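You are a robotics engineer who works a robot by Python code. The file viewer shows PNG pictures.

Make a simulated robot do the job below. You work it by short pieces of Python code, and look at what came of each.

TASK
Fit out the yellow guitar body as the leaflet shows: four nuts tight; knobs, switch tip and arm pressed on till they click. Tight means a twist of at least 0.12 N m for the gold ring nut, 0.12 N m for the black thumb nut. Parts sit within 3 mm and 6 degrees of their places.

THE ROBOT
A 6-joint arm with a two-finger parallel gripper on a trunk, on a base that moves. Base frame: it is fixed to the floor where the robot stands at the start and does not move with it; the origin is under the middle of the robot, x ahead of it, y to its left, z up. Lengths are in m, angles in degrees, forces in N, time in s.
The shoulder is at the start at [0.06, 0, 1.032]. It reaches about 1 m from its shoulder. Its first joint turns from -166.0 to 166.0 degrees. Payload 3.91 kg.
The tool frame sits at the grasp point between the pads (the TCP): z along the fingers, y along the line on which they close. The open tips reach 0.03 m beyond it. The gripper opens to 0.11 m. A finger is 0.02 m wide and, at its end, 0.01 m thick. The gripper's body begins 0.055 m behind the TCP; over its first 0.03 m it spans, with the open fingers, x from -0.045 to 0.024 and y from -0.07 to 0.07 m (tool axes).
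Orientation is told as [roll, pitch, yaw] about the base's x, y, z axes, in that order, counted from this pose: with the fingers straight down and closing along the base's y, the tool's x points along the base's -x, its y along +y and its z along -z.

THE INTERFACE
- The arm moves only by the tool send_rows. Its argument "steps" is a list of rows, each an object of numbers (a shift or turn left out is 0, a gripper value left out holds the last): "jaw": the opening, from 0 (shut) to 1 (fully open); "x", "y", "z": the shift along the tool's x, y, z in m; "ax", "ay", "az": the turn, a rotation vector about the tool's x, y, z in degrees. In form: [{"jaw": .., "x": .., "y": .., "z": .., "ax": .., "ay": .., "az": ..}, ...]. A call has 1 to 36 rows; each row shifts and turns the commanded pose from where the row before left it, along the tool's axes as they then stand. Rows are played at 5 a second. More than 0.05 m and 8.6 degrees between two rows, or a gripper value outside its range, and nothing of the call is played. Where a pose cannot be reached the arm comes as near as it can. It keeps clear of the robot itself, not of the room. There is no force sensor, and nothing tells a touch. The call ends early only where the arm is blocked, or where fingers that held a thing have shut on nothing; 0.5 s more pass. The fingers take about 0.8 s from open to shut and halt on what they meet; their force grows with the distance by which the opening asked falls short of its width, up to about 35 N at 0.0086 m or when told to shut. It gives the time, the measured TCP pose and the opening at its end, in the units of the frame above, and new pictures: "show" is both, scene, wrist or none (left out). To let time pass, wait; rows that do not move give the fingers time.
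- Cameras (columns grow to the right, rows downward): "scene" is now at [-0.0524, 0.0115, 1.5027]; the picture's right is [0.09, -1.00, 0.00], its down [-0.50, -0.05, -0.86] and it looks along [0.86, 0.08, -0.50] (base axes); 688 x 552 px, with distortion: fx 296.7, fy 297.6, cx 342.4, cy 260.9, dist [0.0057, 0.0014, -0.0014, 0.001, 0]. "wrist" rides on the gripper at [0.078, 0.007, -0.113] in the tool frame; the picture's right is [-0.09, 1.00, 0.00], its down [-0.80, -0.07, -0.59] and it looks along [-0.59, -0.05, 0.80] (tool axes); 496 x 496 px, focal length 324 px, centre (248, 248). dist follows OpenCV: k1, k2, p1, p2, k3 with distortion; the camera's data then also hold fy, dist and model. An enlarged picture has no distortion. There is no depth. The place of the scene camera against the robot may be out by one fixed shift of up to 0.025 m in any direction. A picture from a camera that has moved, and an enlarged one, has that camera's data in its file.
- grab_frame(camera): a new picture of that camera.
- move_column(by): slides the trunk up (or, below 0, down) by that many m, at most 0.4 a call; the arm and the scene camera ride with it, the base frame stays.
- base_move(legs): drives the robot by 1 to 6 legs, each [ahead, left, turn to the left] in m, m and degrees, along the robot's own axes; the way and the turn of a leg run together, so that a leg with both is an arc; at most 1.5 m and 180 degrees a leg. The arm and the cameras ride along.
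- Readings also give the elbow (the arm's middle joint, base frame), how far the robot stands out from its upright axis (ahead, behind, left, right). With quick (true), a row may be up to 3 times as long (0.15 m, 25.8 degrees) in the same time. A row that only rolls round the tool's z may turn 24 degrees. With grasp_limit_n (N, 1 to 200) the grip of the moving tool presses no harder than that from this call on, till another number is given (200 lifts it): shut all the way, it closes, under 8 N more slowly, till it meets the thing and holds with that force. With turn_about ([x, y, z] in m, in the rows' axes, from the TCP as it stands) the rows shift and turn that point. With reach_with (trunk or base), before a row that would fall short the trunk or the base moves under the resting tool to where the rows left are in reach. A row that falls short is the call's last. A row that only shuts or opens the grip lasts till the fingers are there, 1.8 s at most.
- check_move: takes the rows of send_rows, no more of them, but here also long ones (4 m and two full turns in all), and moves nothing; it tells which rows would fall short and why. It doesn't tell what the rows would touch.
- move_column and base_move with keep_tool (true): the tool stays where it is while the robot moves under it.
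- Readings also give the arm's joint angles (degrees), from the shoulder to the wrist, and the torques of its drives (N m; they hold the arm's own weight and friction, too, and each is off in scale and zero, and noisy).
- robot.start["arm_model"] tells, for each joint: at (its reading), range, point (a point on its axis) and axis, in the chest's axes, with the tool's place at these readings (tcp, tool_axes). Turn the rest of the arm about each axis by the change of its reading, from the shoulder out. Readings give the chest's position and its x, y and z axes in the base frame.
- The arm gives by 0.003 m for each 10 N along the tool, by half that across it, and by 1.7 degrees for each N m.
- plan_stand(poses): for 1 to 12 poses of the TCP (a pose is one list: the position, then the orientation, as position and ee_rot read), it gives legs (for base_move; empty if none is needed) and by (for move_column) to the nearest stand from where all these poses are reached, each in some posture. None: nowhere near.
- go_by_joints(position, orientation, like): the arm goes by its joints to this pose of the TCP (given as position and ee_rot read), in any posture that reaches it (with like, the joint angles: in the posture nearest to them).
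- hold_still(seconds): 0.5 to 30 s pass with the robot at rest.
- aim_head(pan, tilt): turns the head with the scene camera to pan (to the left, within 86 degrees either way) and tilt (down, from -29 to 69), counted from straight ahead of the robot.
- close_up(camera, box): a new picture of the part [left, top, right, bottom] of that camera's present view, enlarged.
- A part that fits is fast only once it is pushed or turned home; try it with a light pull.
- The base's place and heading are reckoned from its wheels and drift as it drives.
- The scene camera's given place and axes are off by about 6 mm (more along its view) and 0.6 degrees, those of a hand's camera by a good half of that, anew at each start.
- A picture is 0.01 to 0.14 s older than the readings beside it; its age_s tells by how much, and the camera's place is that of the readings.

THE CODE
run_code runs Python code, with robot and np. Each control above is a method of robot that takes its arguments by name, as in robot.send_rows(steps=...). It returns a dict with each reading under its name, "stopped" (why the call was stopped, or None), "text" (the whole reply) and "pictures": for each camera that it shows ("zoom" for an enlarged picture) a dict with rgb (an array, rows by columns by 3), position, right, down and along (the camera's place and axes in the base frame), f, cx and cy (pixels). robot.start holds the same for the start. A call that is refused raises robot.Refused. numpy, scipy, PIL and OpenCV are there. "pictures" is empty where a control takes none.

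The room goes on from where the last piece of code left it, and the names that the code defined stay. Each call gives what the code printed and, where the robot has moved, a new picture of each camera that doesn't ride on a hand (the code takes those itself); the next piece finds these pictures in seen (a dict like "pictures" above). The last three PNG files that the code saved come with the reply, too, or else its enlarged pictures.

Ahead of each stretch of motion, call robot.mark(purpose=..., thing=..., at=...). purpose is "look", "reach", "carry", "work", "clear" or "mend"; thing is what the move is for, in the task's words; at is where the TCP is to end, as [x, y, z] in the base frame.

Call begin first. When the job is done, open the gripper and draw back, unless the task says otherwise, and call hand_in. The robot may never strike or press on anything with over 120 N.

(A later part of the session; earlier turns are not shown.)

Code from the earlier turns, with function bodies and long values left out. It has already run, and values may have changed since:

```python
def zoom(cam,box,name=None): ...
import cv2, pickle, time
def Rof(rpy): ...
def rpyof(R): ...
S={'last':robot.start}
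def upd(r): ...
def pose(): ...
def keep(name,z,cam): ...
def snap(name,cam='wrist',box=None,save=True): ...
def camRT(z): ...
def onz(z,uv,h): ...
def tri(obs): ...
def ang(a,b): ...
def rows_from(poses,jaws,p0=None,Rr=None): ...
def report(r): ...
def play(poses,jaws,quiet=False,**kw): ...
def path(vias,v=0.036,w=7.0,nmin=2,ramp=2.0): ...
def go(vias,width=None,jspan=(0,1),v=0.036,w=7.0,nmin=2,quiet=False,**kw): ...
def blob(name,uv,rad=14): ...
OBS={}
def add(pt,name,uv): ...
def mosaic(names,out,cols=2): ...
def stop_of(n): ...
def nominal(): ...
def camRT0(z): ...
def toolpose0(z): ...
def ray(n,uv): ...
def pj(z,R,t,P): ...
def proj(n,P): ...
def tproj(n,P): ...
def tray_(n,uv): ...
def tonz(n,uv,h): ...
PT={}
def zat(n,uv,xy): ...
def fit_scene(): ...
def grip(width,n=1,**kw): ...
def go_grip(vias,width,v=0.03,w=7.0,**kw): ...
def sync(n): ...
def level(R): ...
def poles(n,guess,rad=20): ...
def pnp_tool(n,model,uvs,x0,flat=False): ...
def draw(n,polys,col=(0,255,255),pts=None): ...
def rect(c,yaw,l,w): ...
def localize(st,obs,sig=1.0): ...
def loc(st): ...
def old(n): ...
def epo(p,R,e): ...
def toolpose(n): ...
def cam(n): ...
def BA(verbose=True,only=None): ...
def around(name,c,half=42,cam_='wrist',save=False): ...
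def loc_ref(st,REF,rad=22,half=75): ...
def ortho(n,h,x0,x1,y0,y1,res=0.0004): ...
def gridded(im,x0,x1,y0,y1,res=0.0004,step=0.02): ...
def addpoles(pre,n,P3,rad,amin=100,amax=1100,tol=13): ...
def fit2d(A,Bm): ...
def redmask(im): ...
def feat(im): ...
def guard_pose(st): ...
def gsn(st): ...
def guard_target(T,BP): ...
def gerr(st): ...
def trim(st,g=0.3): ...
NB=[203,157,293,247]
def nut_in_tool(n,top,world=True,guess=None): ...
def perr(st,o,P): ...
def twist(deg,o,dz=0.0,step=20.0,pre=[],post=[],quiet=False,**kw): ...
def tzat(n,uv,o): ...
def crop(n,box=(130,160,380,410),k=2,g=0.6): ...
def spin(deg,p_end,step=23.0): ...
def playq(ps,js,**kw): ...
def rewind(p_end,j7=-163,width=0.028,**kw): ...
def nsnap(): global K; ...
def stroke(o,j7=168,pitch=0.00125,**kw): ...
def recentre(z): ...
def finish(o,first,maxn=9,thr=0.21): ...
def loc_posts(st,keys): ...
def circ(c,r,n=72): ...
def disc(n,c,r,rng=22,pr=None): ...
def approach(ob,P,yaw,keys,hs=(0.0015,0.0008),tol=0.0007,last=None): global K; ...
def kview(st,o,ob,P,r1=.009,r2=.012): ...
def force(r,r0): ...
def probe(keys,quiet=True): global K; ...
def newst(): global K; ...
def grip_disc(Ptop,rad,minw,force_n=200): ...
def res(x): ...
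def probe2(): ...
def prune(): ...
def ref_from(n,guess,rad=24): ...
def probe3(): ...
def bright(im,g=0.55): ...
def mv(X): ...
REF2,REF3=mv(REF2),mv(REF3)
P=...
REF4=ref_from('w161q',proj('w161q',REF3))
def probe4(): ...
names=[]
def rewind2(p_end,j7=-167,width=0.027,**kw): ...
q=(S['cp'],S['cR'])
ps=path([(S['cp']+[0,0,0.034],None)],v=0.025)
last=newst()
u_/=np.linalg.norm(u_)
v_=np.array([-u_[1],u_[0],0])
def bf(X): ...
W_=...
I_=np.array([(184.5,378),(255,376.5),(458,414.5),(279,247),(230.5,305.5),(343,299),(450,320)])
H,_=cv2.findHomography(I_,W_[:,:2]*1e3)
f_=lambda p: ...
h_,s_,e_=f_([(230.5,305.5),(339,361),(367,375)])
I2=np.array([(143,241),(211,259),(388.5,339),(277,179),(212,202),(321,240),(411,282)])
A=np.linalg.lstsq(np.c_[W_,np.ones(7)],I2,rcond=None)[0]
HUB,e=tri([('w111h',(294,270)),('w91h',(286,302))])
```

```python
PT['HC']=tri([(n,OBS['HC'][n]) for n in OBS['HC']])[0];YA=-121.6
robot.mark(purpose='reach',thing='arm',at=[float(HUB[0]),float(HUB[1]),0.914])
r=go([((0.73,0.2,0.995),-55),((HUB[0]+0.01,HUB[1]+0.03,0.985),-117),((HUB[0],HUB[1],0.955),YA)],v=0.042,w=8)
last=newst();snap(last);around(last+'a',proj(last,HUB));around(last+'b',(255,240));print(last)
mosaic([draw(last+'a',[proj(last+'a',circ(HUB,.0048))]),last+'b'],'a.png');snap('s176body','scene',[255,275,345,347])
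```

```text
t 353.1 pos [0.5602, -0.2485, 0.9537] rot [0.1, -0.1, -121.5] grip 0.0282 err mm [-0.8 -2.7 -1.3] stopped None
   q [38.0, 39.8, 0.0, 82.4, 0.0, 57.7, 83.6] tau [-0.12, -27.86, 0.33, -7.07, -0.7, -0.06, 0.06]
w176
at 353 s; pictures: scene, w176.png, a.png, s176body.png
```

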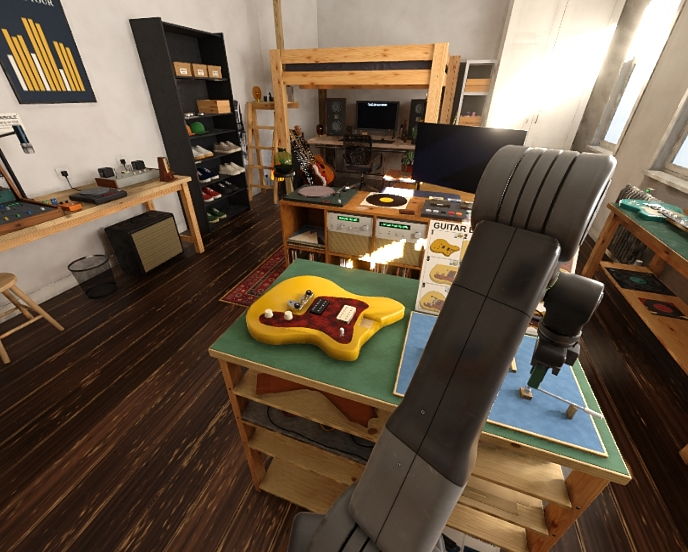

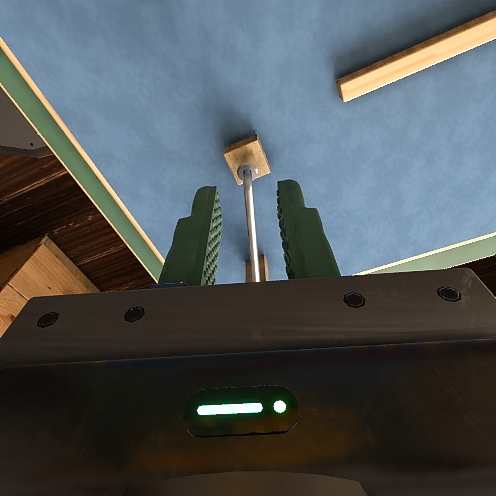

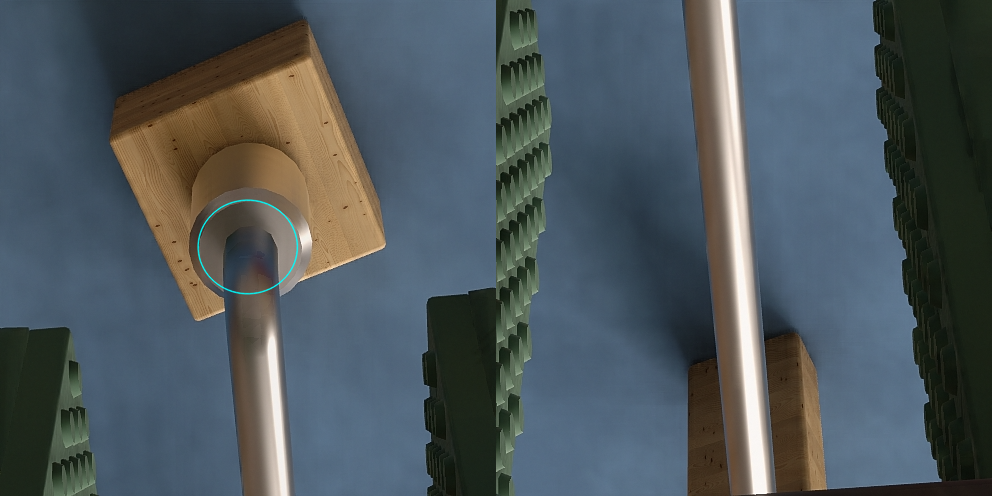

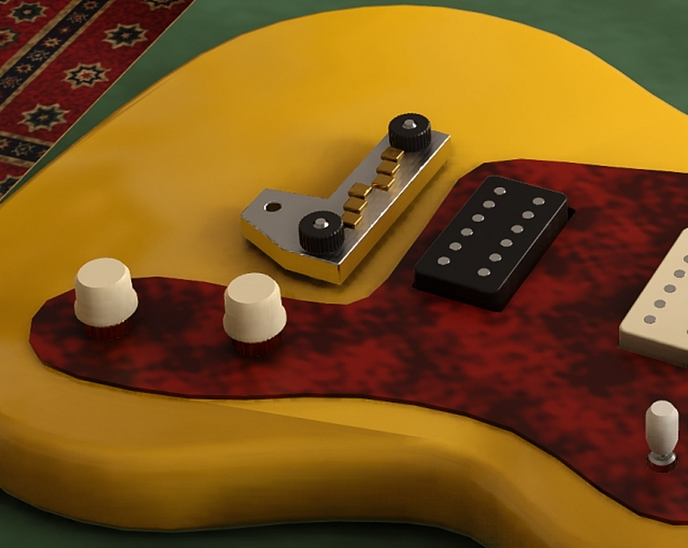

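```python
HUB,e=tri([('w111h',(294,270)),('w91h',(286,302)),('w176a',(250.5,248.5))]);print(HUB,e)
p,R=toolpose('w176');print('collar bottom',zat('w176a',(249,143),HUB+R[:,0]*0.006),'rod',ang(HUB,onz('w176b',(254,490),0.906)))
HUB=onz('w176a',(250.5,248.5),HUB[2]);trim('w176',0.4)
r=go([((HUB[0],HUB[1],0.9145),YA)],v=0.016,width=0.024)
last=newst();snap(last+'a','wrist',NB,save=False);snap(last+'b','wrist',[208,200,298,290],save=False);print(last)
mosaic([draw(last+'a',[proj(last+'a',circ(HUB,.0048))]),last+'b'],'a.png')
```

```text
[ 0.5611 -0.2459  0.8955] [0.0004 0.0003 0.0002]
collar bottom [ 0.5647 -0.2411  0.8836] rod -122.03840521858723
t 355.3 pos [0.5624, -0.2437, 0.9139] rot [0.1, 0.0, -121.5] grip 0.024 err mm [ 1.2  2.4 -0.6] stopped None
   q [37.5, 43.3, 0.0, 84.1, 0.0, 52.5, 84.0] tau [0.13, -27.5, 0.26, -6.56, -0.6, -0.07, 0.05]
w177
at 355 s; pictures: scene, a.png
```

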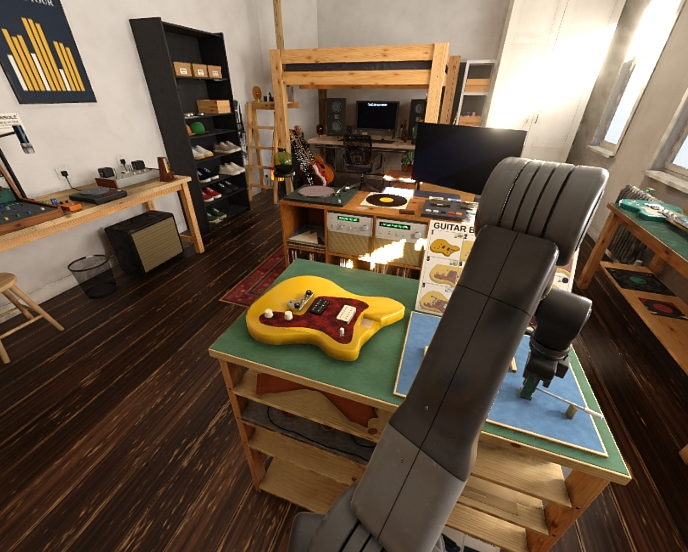

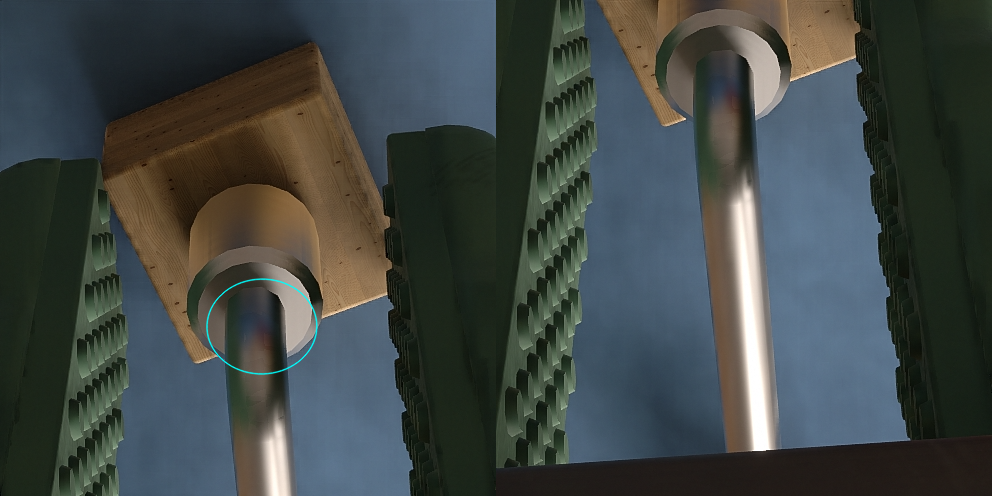

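```python
localize('w177',[('w177a',HUB,np.array([255.5,309]))]);print(toolpose('w177a')[0])
q=(S['cp']+[0,0,0.002],S['cR']);r=play([q,q],[None,0.0],grasp_limit_n=200)
st=newst();snap(st+'a','wrist',NB,save=False);snap(st+'b','wrist',[208,200,298,290],save=False);print(st,toolpose(st+'a')[0]);ims=[st+'a',st+'b']
if 0.008<r['grip_width']<0.014:
    P=PT['HC'];robot.mark(purpose='carry',thing='arm',at=[float(P[0]),float(P[1]),0.95])
    r=go([(S['cp']+[0,0,0.035],None)],v=0.012)
    last=newst();snap(last+'a','wrist',NB,save=False);snap(last+'b','wrist',[208,200,298,290],save=False);ims+=[last+'a',last+'b'];print(last)
    snap('s179arm','scene',[505,345,625,441])
mosaic(ims,'a.png')
```

```text
loc w177 [-0.35 -1.35  0.76 -0.22  0.06 -0.  ] [0.4 1.1]
[ 0.5613 -0.2452  0.9148]
t 356.1 pos [0.563, -0.2447, 0.9166] rot [0.0, 0.0, -121.5] grip 0.0101 err mm [1.8 1.4 0.1] stopped None
   q [37.6, 43.1, 0.0, 84.0, 0.0, 52.9, 84.0] tau [0.33, -27.71, 0.22, -6.76, -0.59, 0.01, -0.01]
w178 [ 0.5623 -0.2448  0.9164]
t 357.4 pos [0.5604, -0.2454, 0.9508] rot [0.0, 0.0, -121.5] grip 0.0105 err mm [-0.8  0.7 -0.7] stopped None
   q [37.6, 39.9, 0.0, 82.8, 0.1, 57.3, 83.9] tau [0.05, -27.25, 0.23, -7.45, -0.65, 0.09, 0.06]
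w179
at 357 s; pictures: scene, s179arm.png, a.png
```

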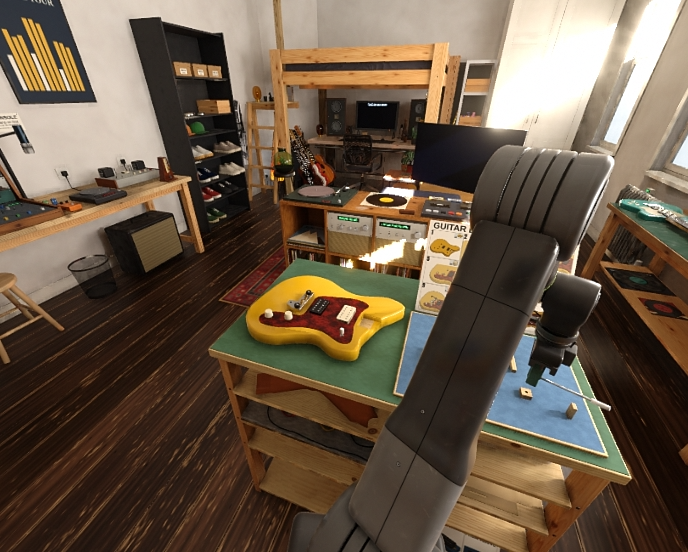

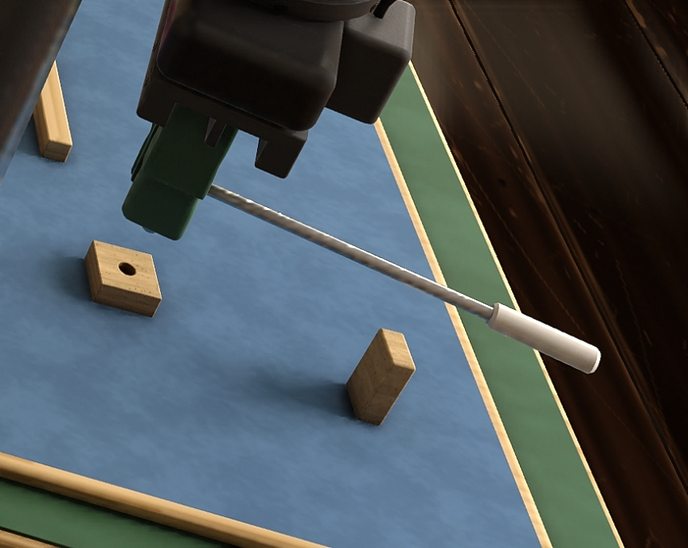

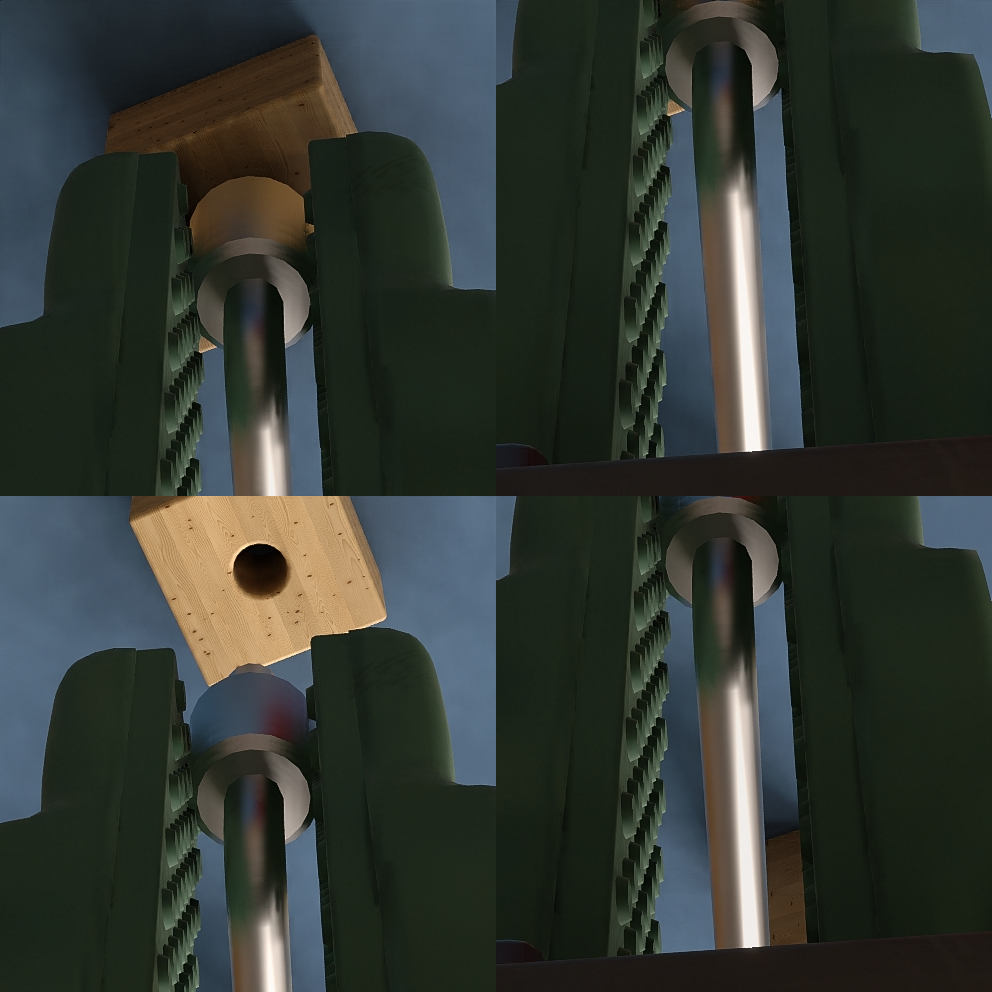

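```python
o=tonz('w179a',(253,301),0.021);print(o,tzat('w179a',(250,176),o+[.006,0,0]),tzat('w179a',(250,167),o+[.002,0,0]))
def rod_yaw(n,uv):
    q=tonz(n,uv,o[2]-0.009)-o;return np.degrees(np.arctan2(q[1],-q[0]))
p,R=toolpose('w179a');dy=rod_yaw('w179b',(246,450));tip=onz('s179arm',(594,361),p[2]-o[2]+0.0127);print(dy,ang(p+R@o,tip)-rpyof(R)[2],np.linalg.norm((tip-p-R@o)[:2]))
YT=ang(PT['B1'],PT['B2'])-90-18;YK=YT-dy;print(YT,YK)
ob=o+[0,0,0.022];Rn=Rof([0,0,YK]);tgt=P-Rn@ob
r=go([((0.60,-0.14,0.99),YA),(tgt+[-0.015,-0.04,0.028],YK),(tgt+[0,0,0.014],YK)],v=0.036)
last=newst();snap(last);snap(last+'a','wrist',NB,save=False);snap(last+'b','wrist',[208,200,298,290],save=False);perr(last,ob,P)
mosaic([draw(last+'a',[proj(last+'a',circ(P,.0037)),tproj(last+'a',circ(o,.0048))]),last+'b'],'a.png')
```

```text
[-0.0009  0.0001  0.021 ] [0.0051 0.0004 0.0334] [0.0011 0.0001 0.0435]
-1.9717232539743275 -2.105310721981027 0.12961911056671618
-125.92249130322874 -123.9507680492544
t 362.7 pos [0.8003, 0.373, 0.9732] rot [0.0, 0.2, -123.6] grip 0.0105 err mm [ 1.6  0.9 -0.7] stopped None
   q [-28.2, 53.8, 0.0, 51.9, 0.1, 74.0, 152.0] tau [0.42, -35.61, 0.25, -8.92, -0.72, -0.04, -0.02]
w180 tcp [0.7996 0.3734 0.9739] [   0.1    0.2 -123.7] part-post mm [ 1.   1.4 13.9] cmd err [ 0.8  1.3 -0.1]
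at 363 s; pictures: scene, w180.png, a.png
```

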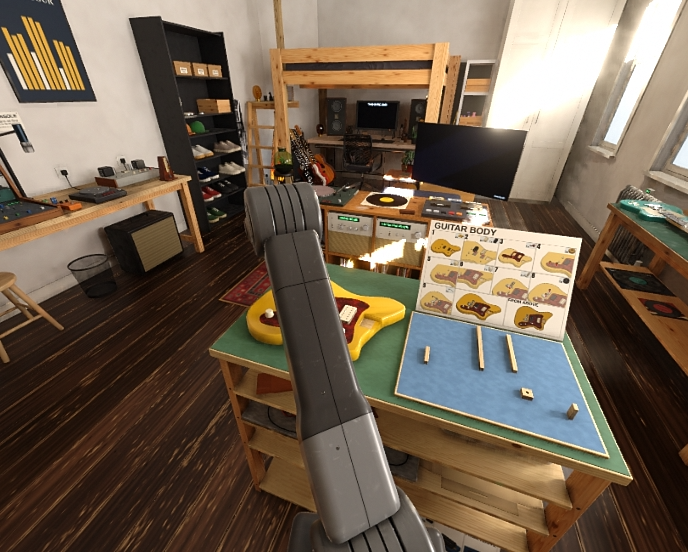

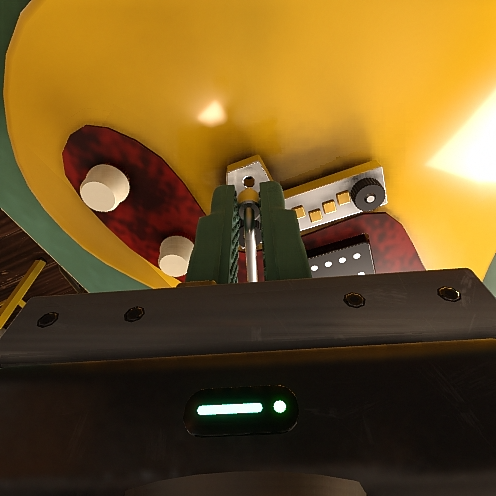

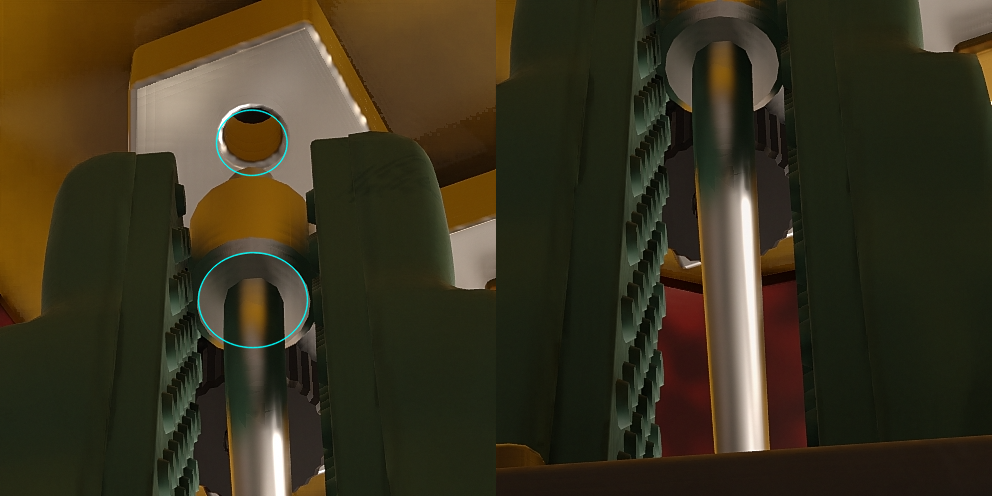

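```python
localize('w180',[('w180a',P,np.array([251,137.]))]);perr('w180',ob,P)
around('w180B',proj('w180',PT['B2']));c=disc('w180B',PT['B2'],0.002);PT['L2']=onz('w180B',c[0],PT['B2'][2]);OBS['L2']={};print(c,PT['L2']-PT['B2'])
around('w180K',proj('w180',PT['KT1']));c=disc('w180K',PT['KT1'],0.009);k1=onz('w180K',c[0],PT['KT1'][2]);print(k1-PT['KT1'],'body turn',ang(k1,PT['L2'])-ang(PT['KT1'],PT['B2']))
T0=S['last']['joint torques'];KEYS=('L2',);ims=[]
def aview(st):
    snap(st+'a','wrist',NB,save=False);snap(st+'b','wrist',[208,200,298,290],save=False);ims.append(draw(st+'a',[tproj(st+'a',circ(o,.0048))]))
trim('w180',0.7)
r=go([(tgt+[0,0,0.0017],YK)],v=0.005,quiet=True);last,e,F=probe(KEYS);aview(last)
if np.linalg.norm(e[:2])<0.001:
    trim(last,0.6);robot.mark(purpose='work',thing='arm',at=[float(P[0]),float(P[1]),0.95])
    r=go([(tgt+[0,0,-0.005],YK)],v=0.003,quiet=True);last,e,F=probe(KEYS);aview(last)
mosaic(ims,'a.png')
```

```text
loc w180 [-0.26 -0.45  0.24 -0.21  0.13  0.  ] [0.1 0.5]
w180 tcp [0.7993 0.373  0.9741] [   0.1    0.2 -123.7] part-post mm [ 0.7  0.9 14.2] cmd err [0.6 0.8 0.2]
(array([245.9618, 246.7658]), 39.278505563735955) [-0.0001  0.0002  0.    ]
[-0.0004 -0.0004  0.    ] body turn 0.2626584910505585
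w181 cmd [0.  0.  1.7] is [-0.   0.7  3. ] F [-0.2  0.1  0.2] px [[771.4, -244.6]] [0.5, -35.66, 0.33, -8.78, -0.75, -0.08, -0.02]
w182 cmd [ 0.  0. -5.] is [ 0.5 -0.7 -6.3] F [-0.1  0.1  0.2] px [[793.5, -198.9]] [0.57, -35.5, 0.27, -8.9, -0.73, -0.05, -0.02]
at 366 s; pictures: scene, a.png
```

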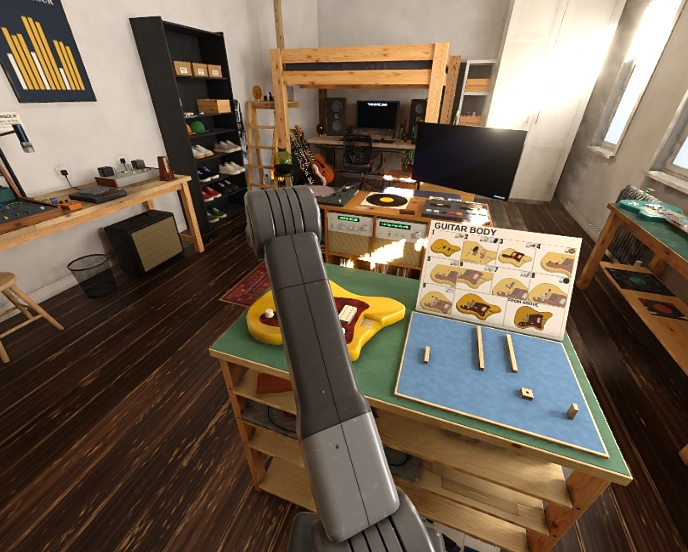

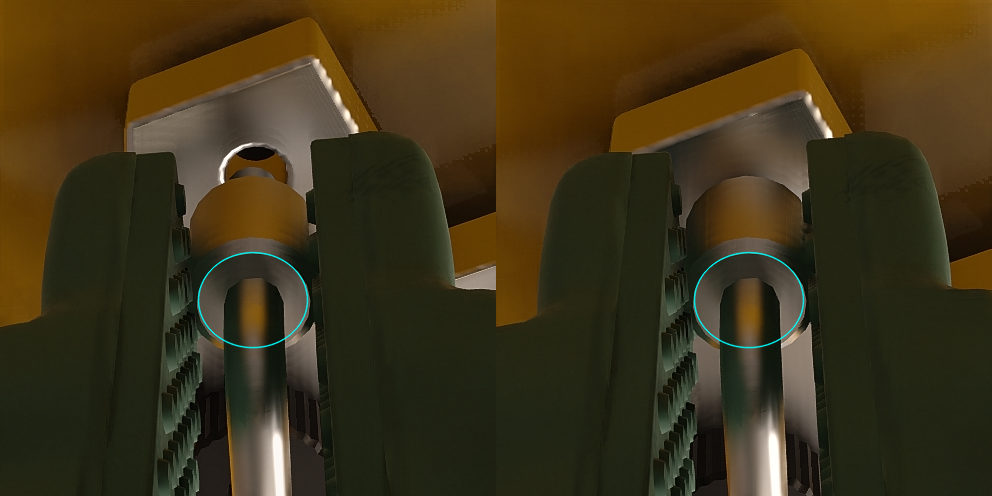

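```python
trim(last,0.6)
r=go([(tgt+[0,0,-0.0175],YK)],v=0.003,quiet=True);last,e,F=probe(KEYS);aview(last);report(r)
mosaic([ims[-1],last+'b'],'a.png')
```

```text
w183 cmd [  0.    0.  -17.5] is [ 0.2 -0.3 -8.9] F [-0.2  1.5 18.4] px [[808.3, -178.7]] [0.38, -21.6, 0.17, -2.72, -0.05, 0.11, 0.09]
t 366.8 pos [0.7995, 0.3722, 0.9513] rot [0.1, -0.1, -123.9] grip 0.0105 err mm [0.8 0.1 8.9] stopped None
   q [-28.2, 55.5, 0.0, 52.8, -0.1, 71.7, 152.1] tau [0.38, -21.6, 0.17, -2.72, -0.05, 0.11, 0.09]
at 367 s; pictures: scene, a.png
```

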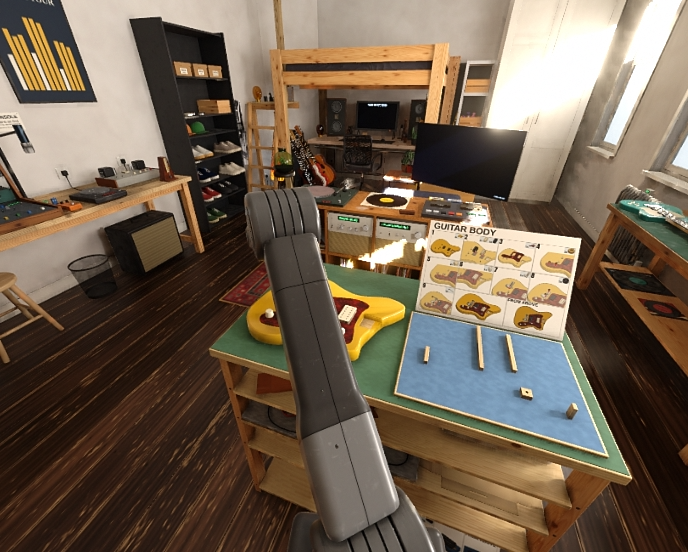

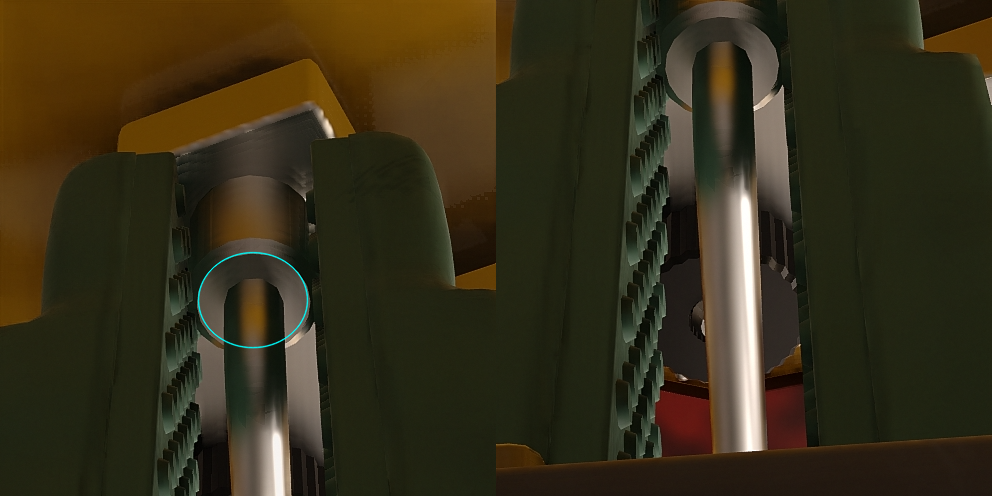

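```python
r=go([(tgt+[0,0,e[2]+0.0017],YK)],v=0.003,quiet=True);last,e,F=probe(KEYS);aview(last);print(rpyof(toolpose(last)[1])[2]+rod_yaw(last+'b',(244,450)),YT)
mosaic([ims[-1],last+'b'],'a.png')
```

```text
w184 cmd [ 0.   0.  -7.2] is [ 0.2 -0.1 -8.6] F [ 1.   0.3 -5.1] px [[807.8, -178.0]] [0.77, -39.78, 0.15, -10.07, -0.9, 0.18, 0.05]
-126.16050339521301 -125.92249130322874
at 368 s; pictures: scene, a.png
```

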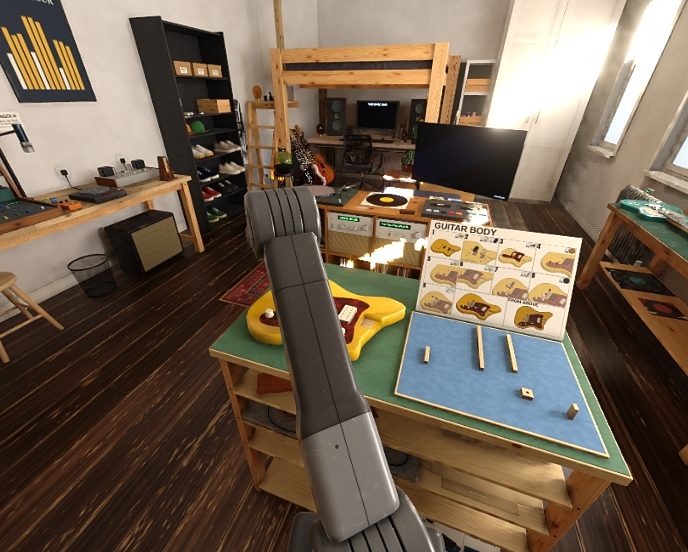

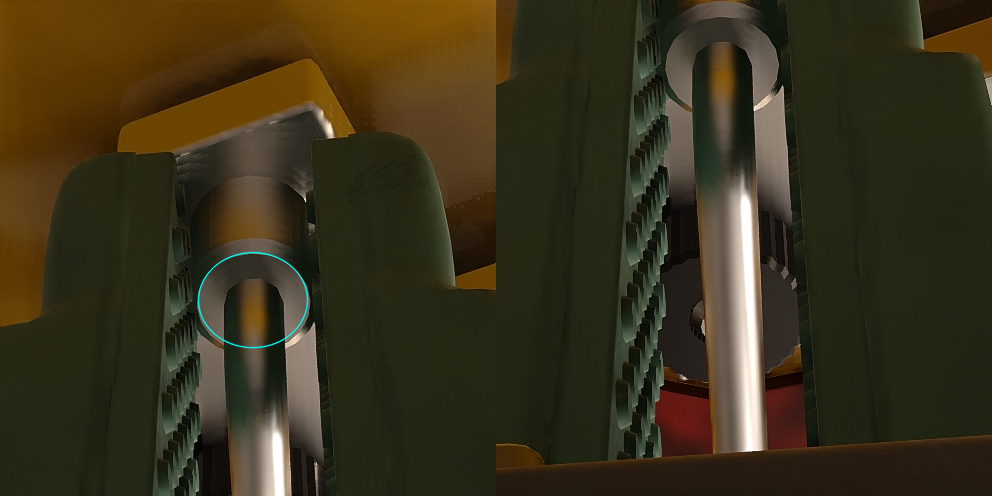

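```python
robot.mark(purpose='clear',thing='arm',at=[0.60,-0.06,1.12])
q=(S['cp']-[0,0,0.002],S['cR']);ps=path([(S['cp']+[0,0,0.045],None),((0.785,0.345,1.09),-118)],v=0.03)
r=play([q,q]+ps,[None,0.036/0.11]+[None]*3+[1.0]+[None]*(len(ps)-4))
last=newst();snap(last,save=False);snap(last+'z','wrist',[100,30,360,290])
r=go([((0.60,-0.06,1.12),-100)],v=0.04)
snap('s190body','scene',[240,265,410,385]);snap('s190det','scene',[255,275,355,355])
```

```text
t 370.7 pos [0.7859, 0.3466, 1.0913] rot [0.1, -0.4, -118.0] grip 0.1101 err mm [0.9 1.6 1.3] stopped None
   q [-26.7, 45.6, 0.0, 47.8, -0.2, 86.7, 144.7] tau [0.45, -32.01, 0.23, -9.86, -0.79, 0.09, 0.0]
t 374.4 pos [0.6009, -0.0594, 1.1218] rot [-0.1, -0.4, -100.0] grip 0.1101 err mm [0.9 0.6 1.8] stopped None
   q [15.3, 19.8, 0.0, 82.5, -0.3, 77.6, 84.9] tau [0.04, -18.49, 0.23, -9.48, -0.8, 0.04, 0.04]
at 374 s; pictures: scene, w185z.png, s190body.png, s190det.png
```

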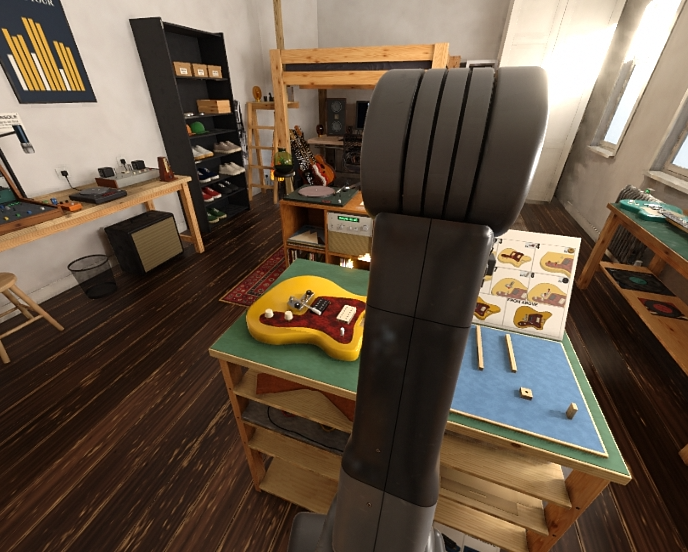

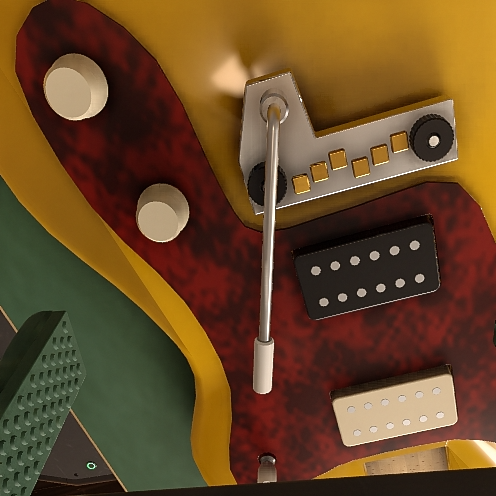

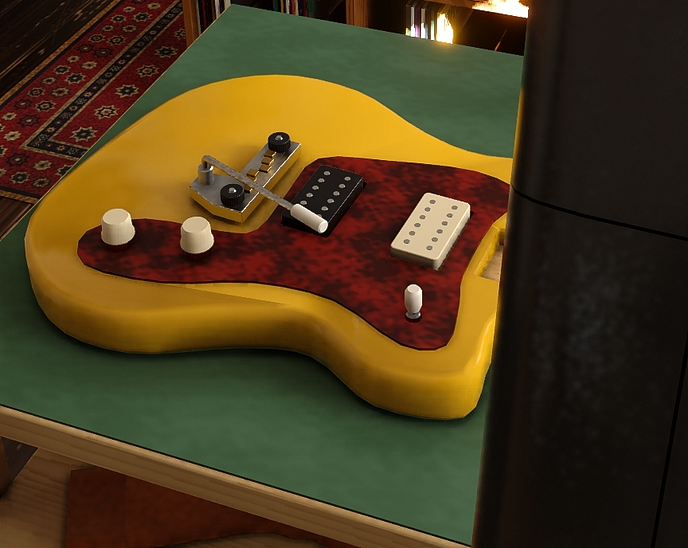

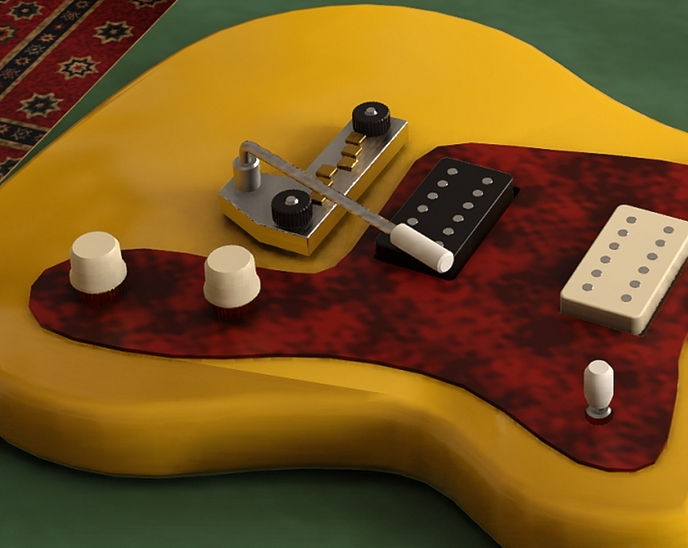

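```python
n='w185z';pts={'knob1':((70,90),(92,245)),'knob2':((157,222),(229,258)),'B2':((434,141),(370,110)),'armtip':((262.5,389),(445,263))}
Q={k:tri([(n,a),('s190det',b)])[0] for k,(a,b) in pts.items()};print(Q)
hub=onz(n,(274,108),0.930);print('arm angle to body axis',ang(hub,Q['armtip'])-(ang(Q['knob1'],Q['B2'])-ang(PT['P1'],PT['B2'])+ang(PT['B1'],PT['B2'])-90))
d=onz('s190det',(370,110),PT['B2'][2])-PT['B2'];print('tip top',zat('s190det',(600,366),PT['SW']+d),'knobs',zat('s190det',(92,245),PT['P1']+d),zat('s190det',(229,258),PT['P2']+d))
```

```text
{'knob1': array([0.7336, 0.4227, 0.9299]), 'knob2': array([0.729 , 0.3621, 0.9313]), 'B2': array([0.8482, 0.3239, 0.9256]), 'armtip': array([0.7219, 0.2673, 0.9422])}
arm angle to body axis -17.88131245158263
tip top [0.6769 0.1986 0.9326] knobs [0.7316 0.4222 0.9315] [0.7282 0.3615 0.9321]
at 374 s; pictures: none, as the robot has not moved
```

Request:
hand_in()

```text
Handed in.
```

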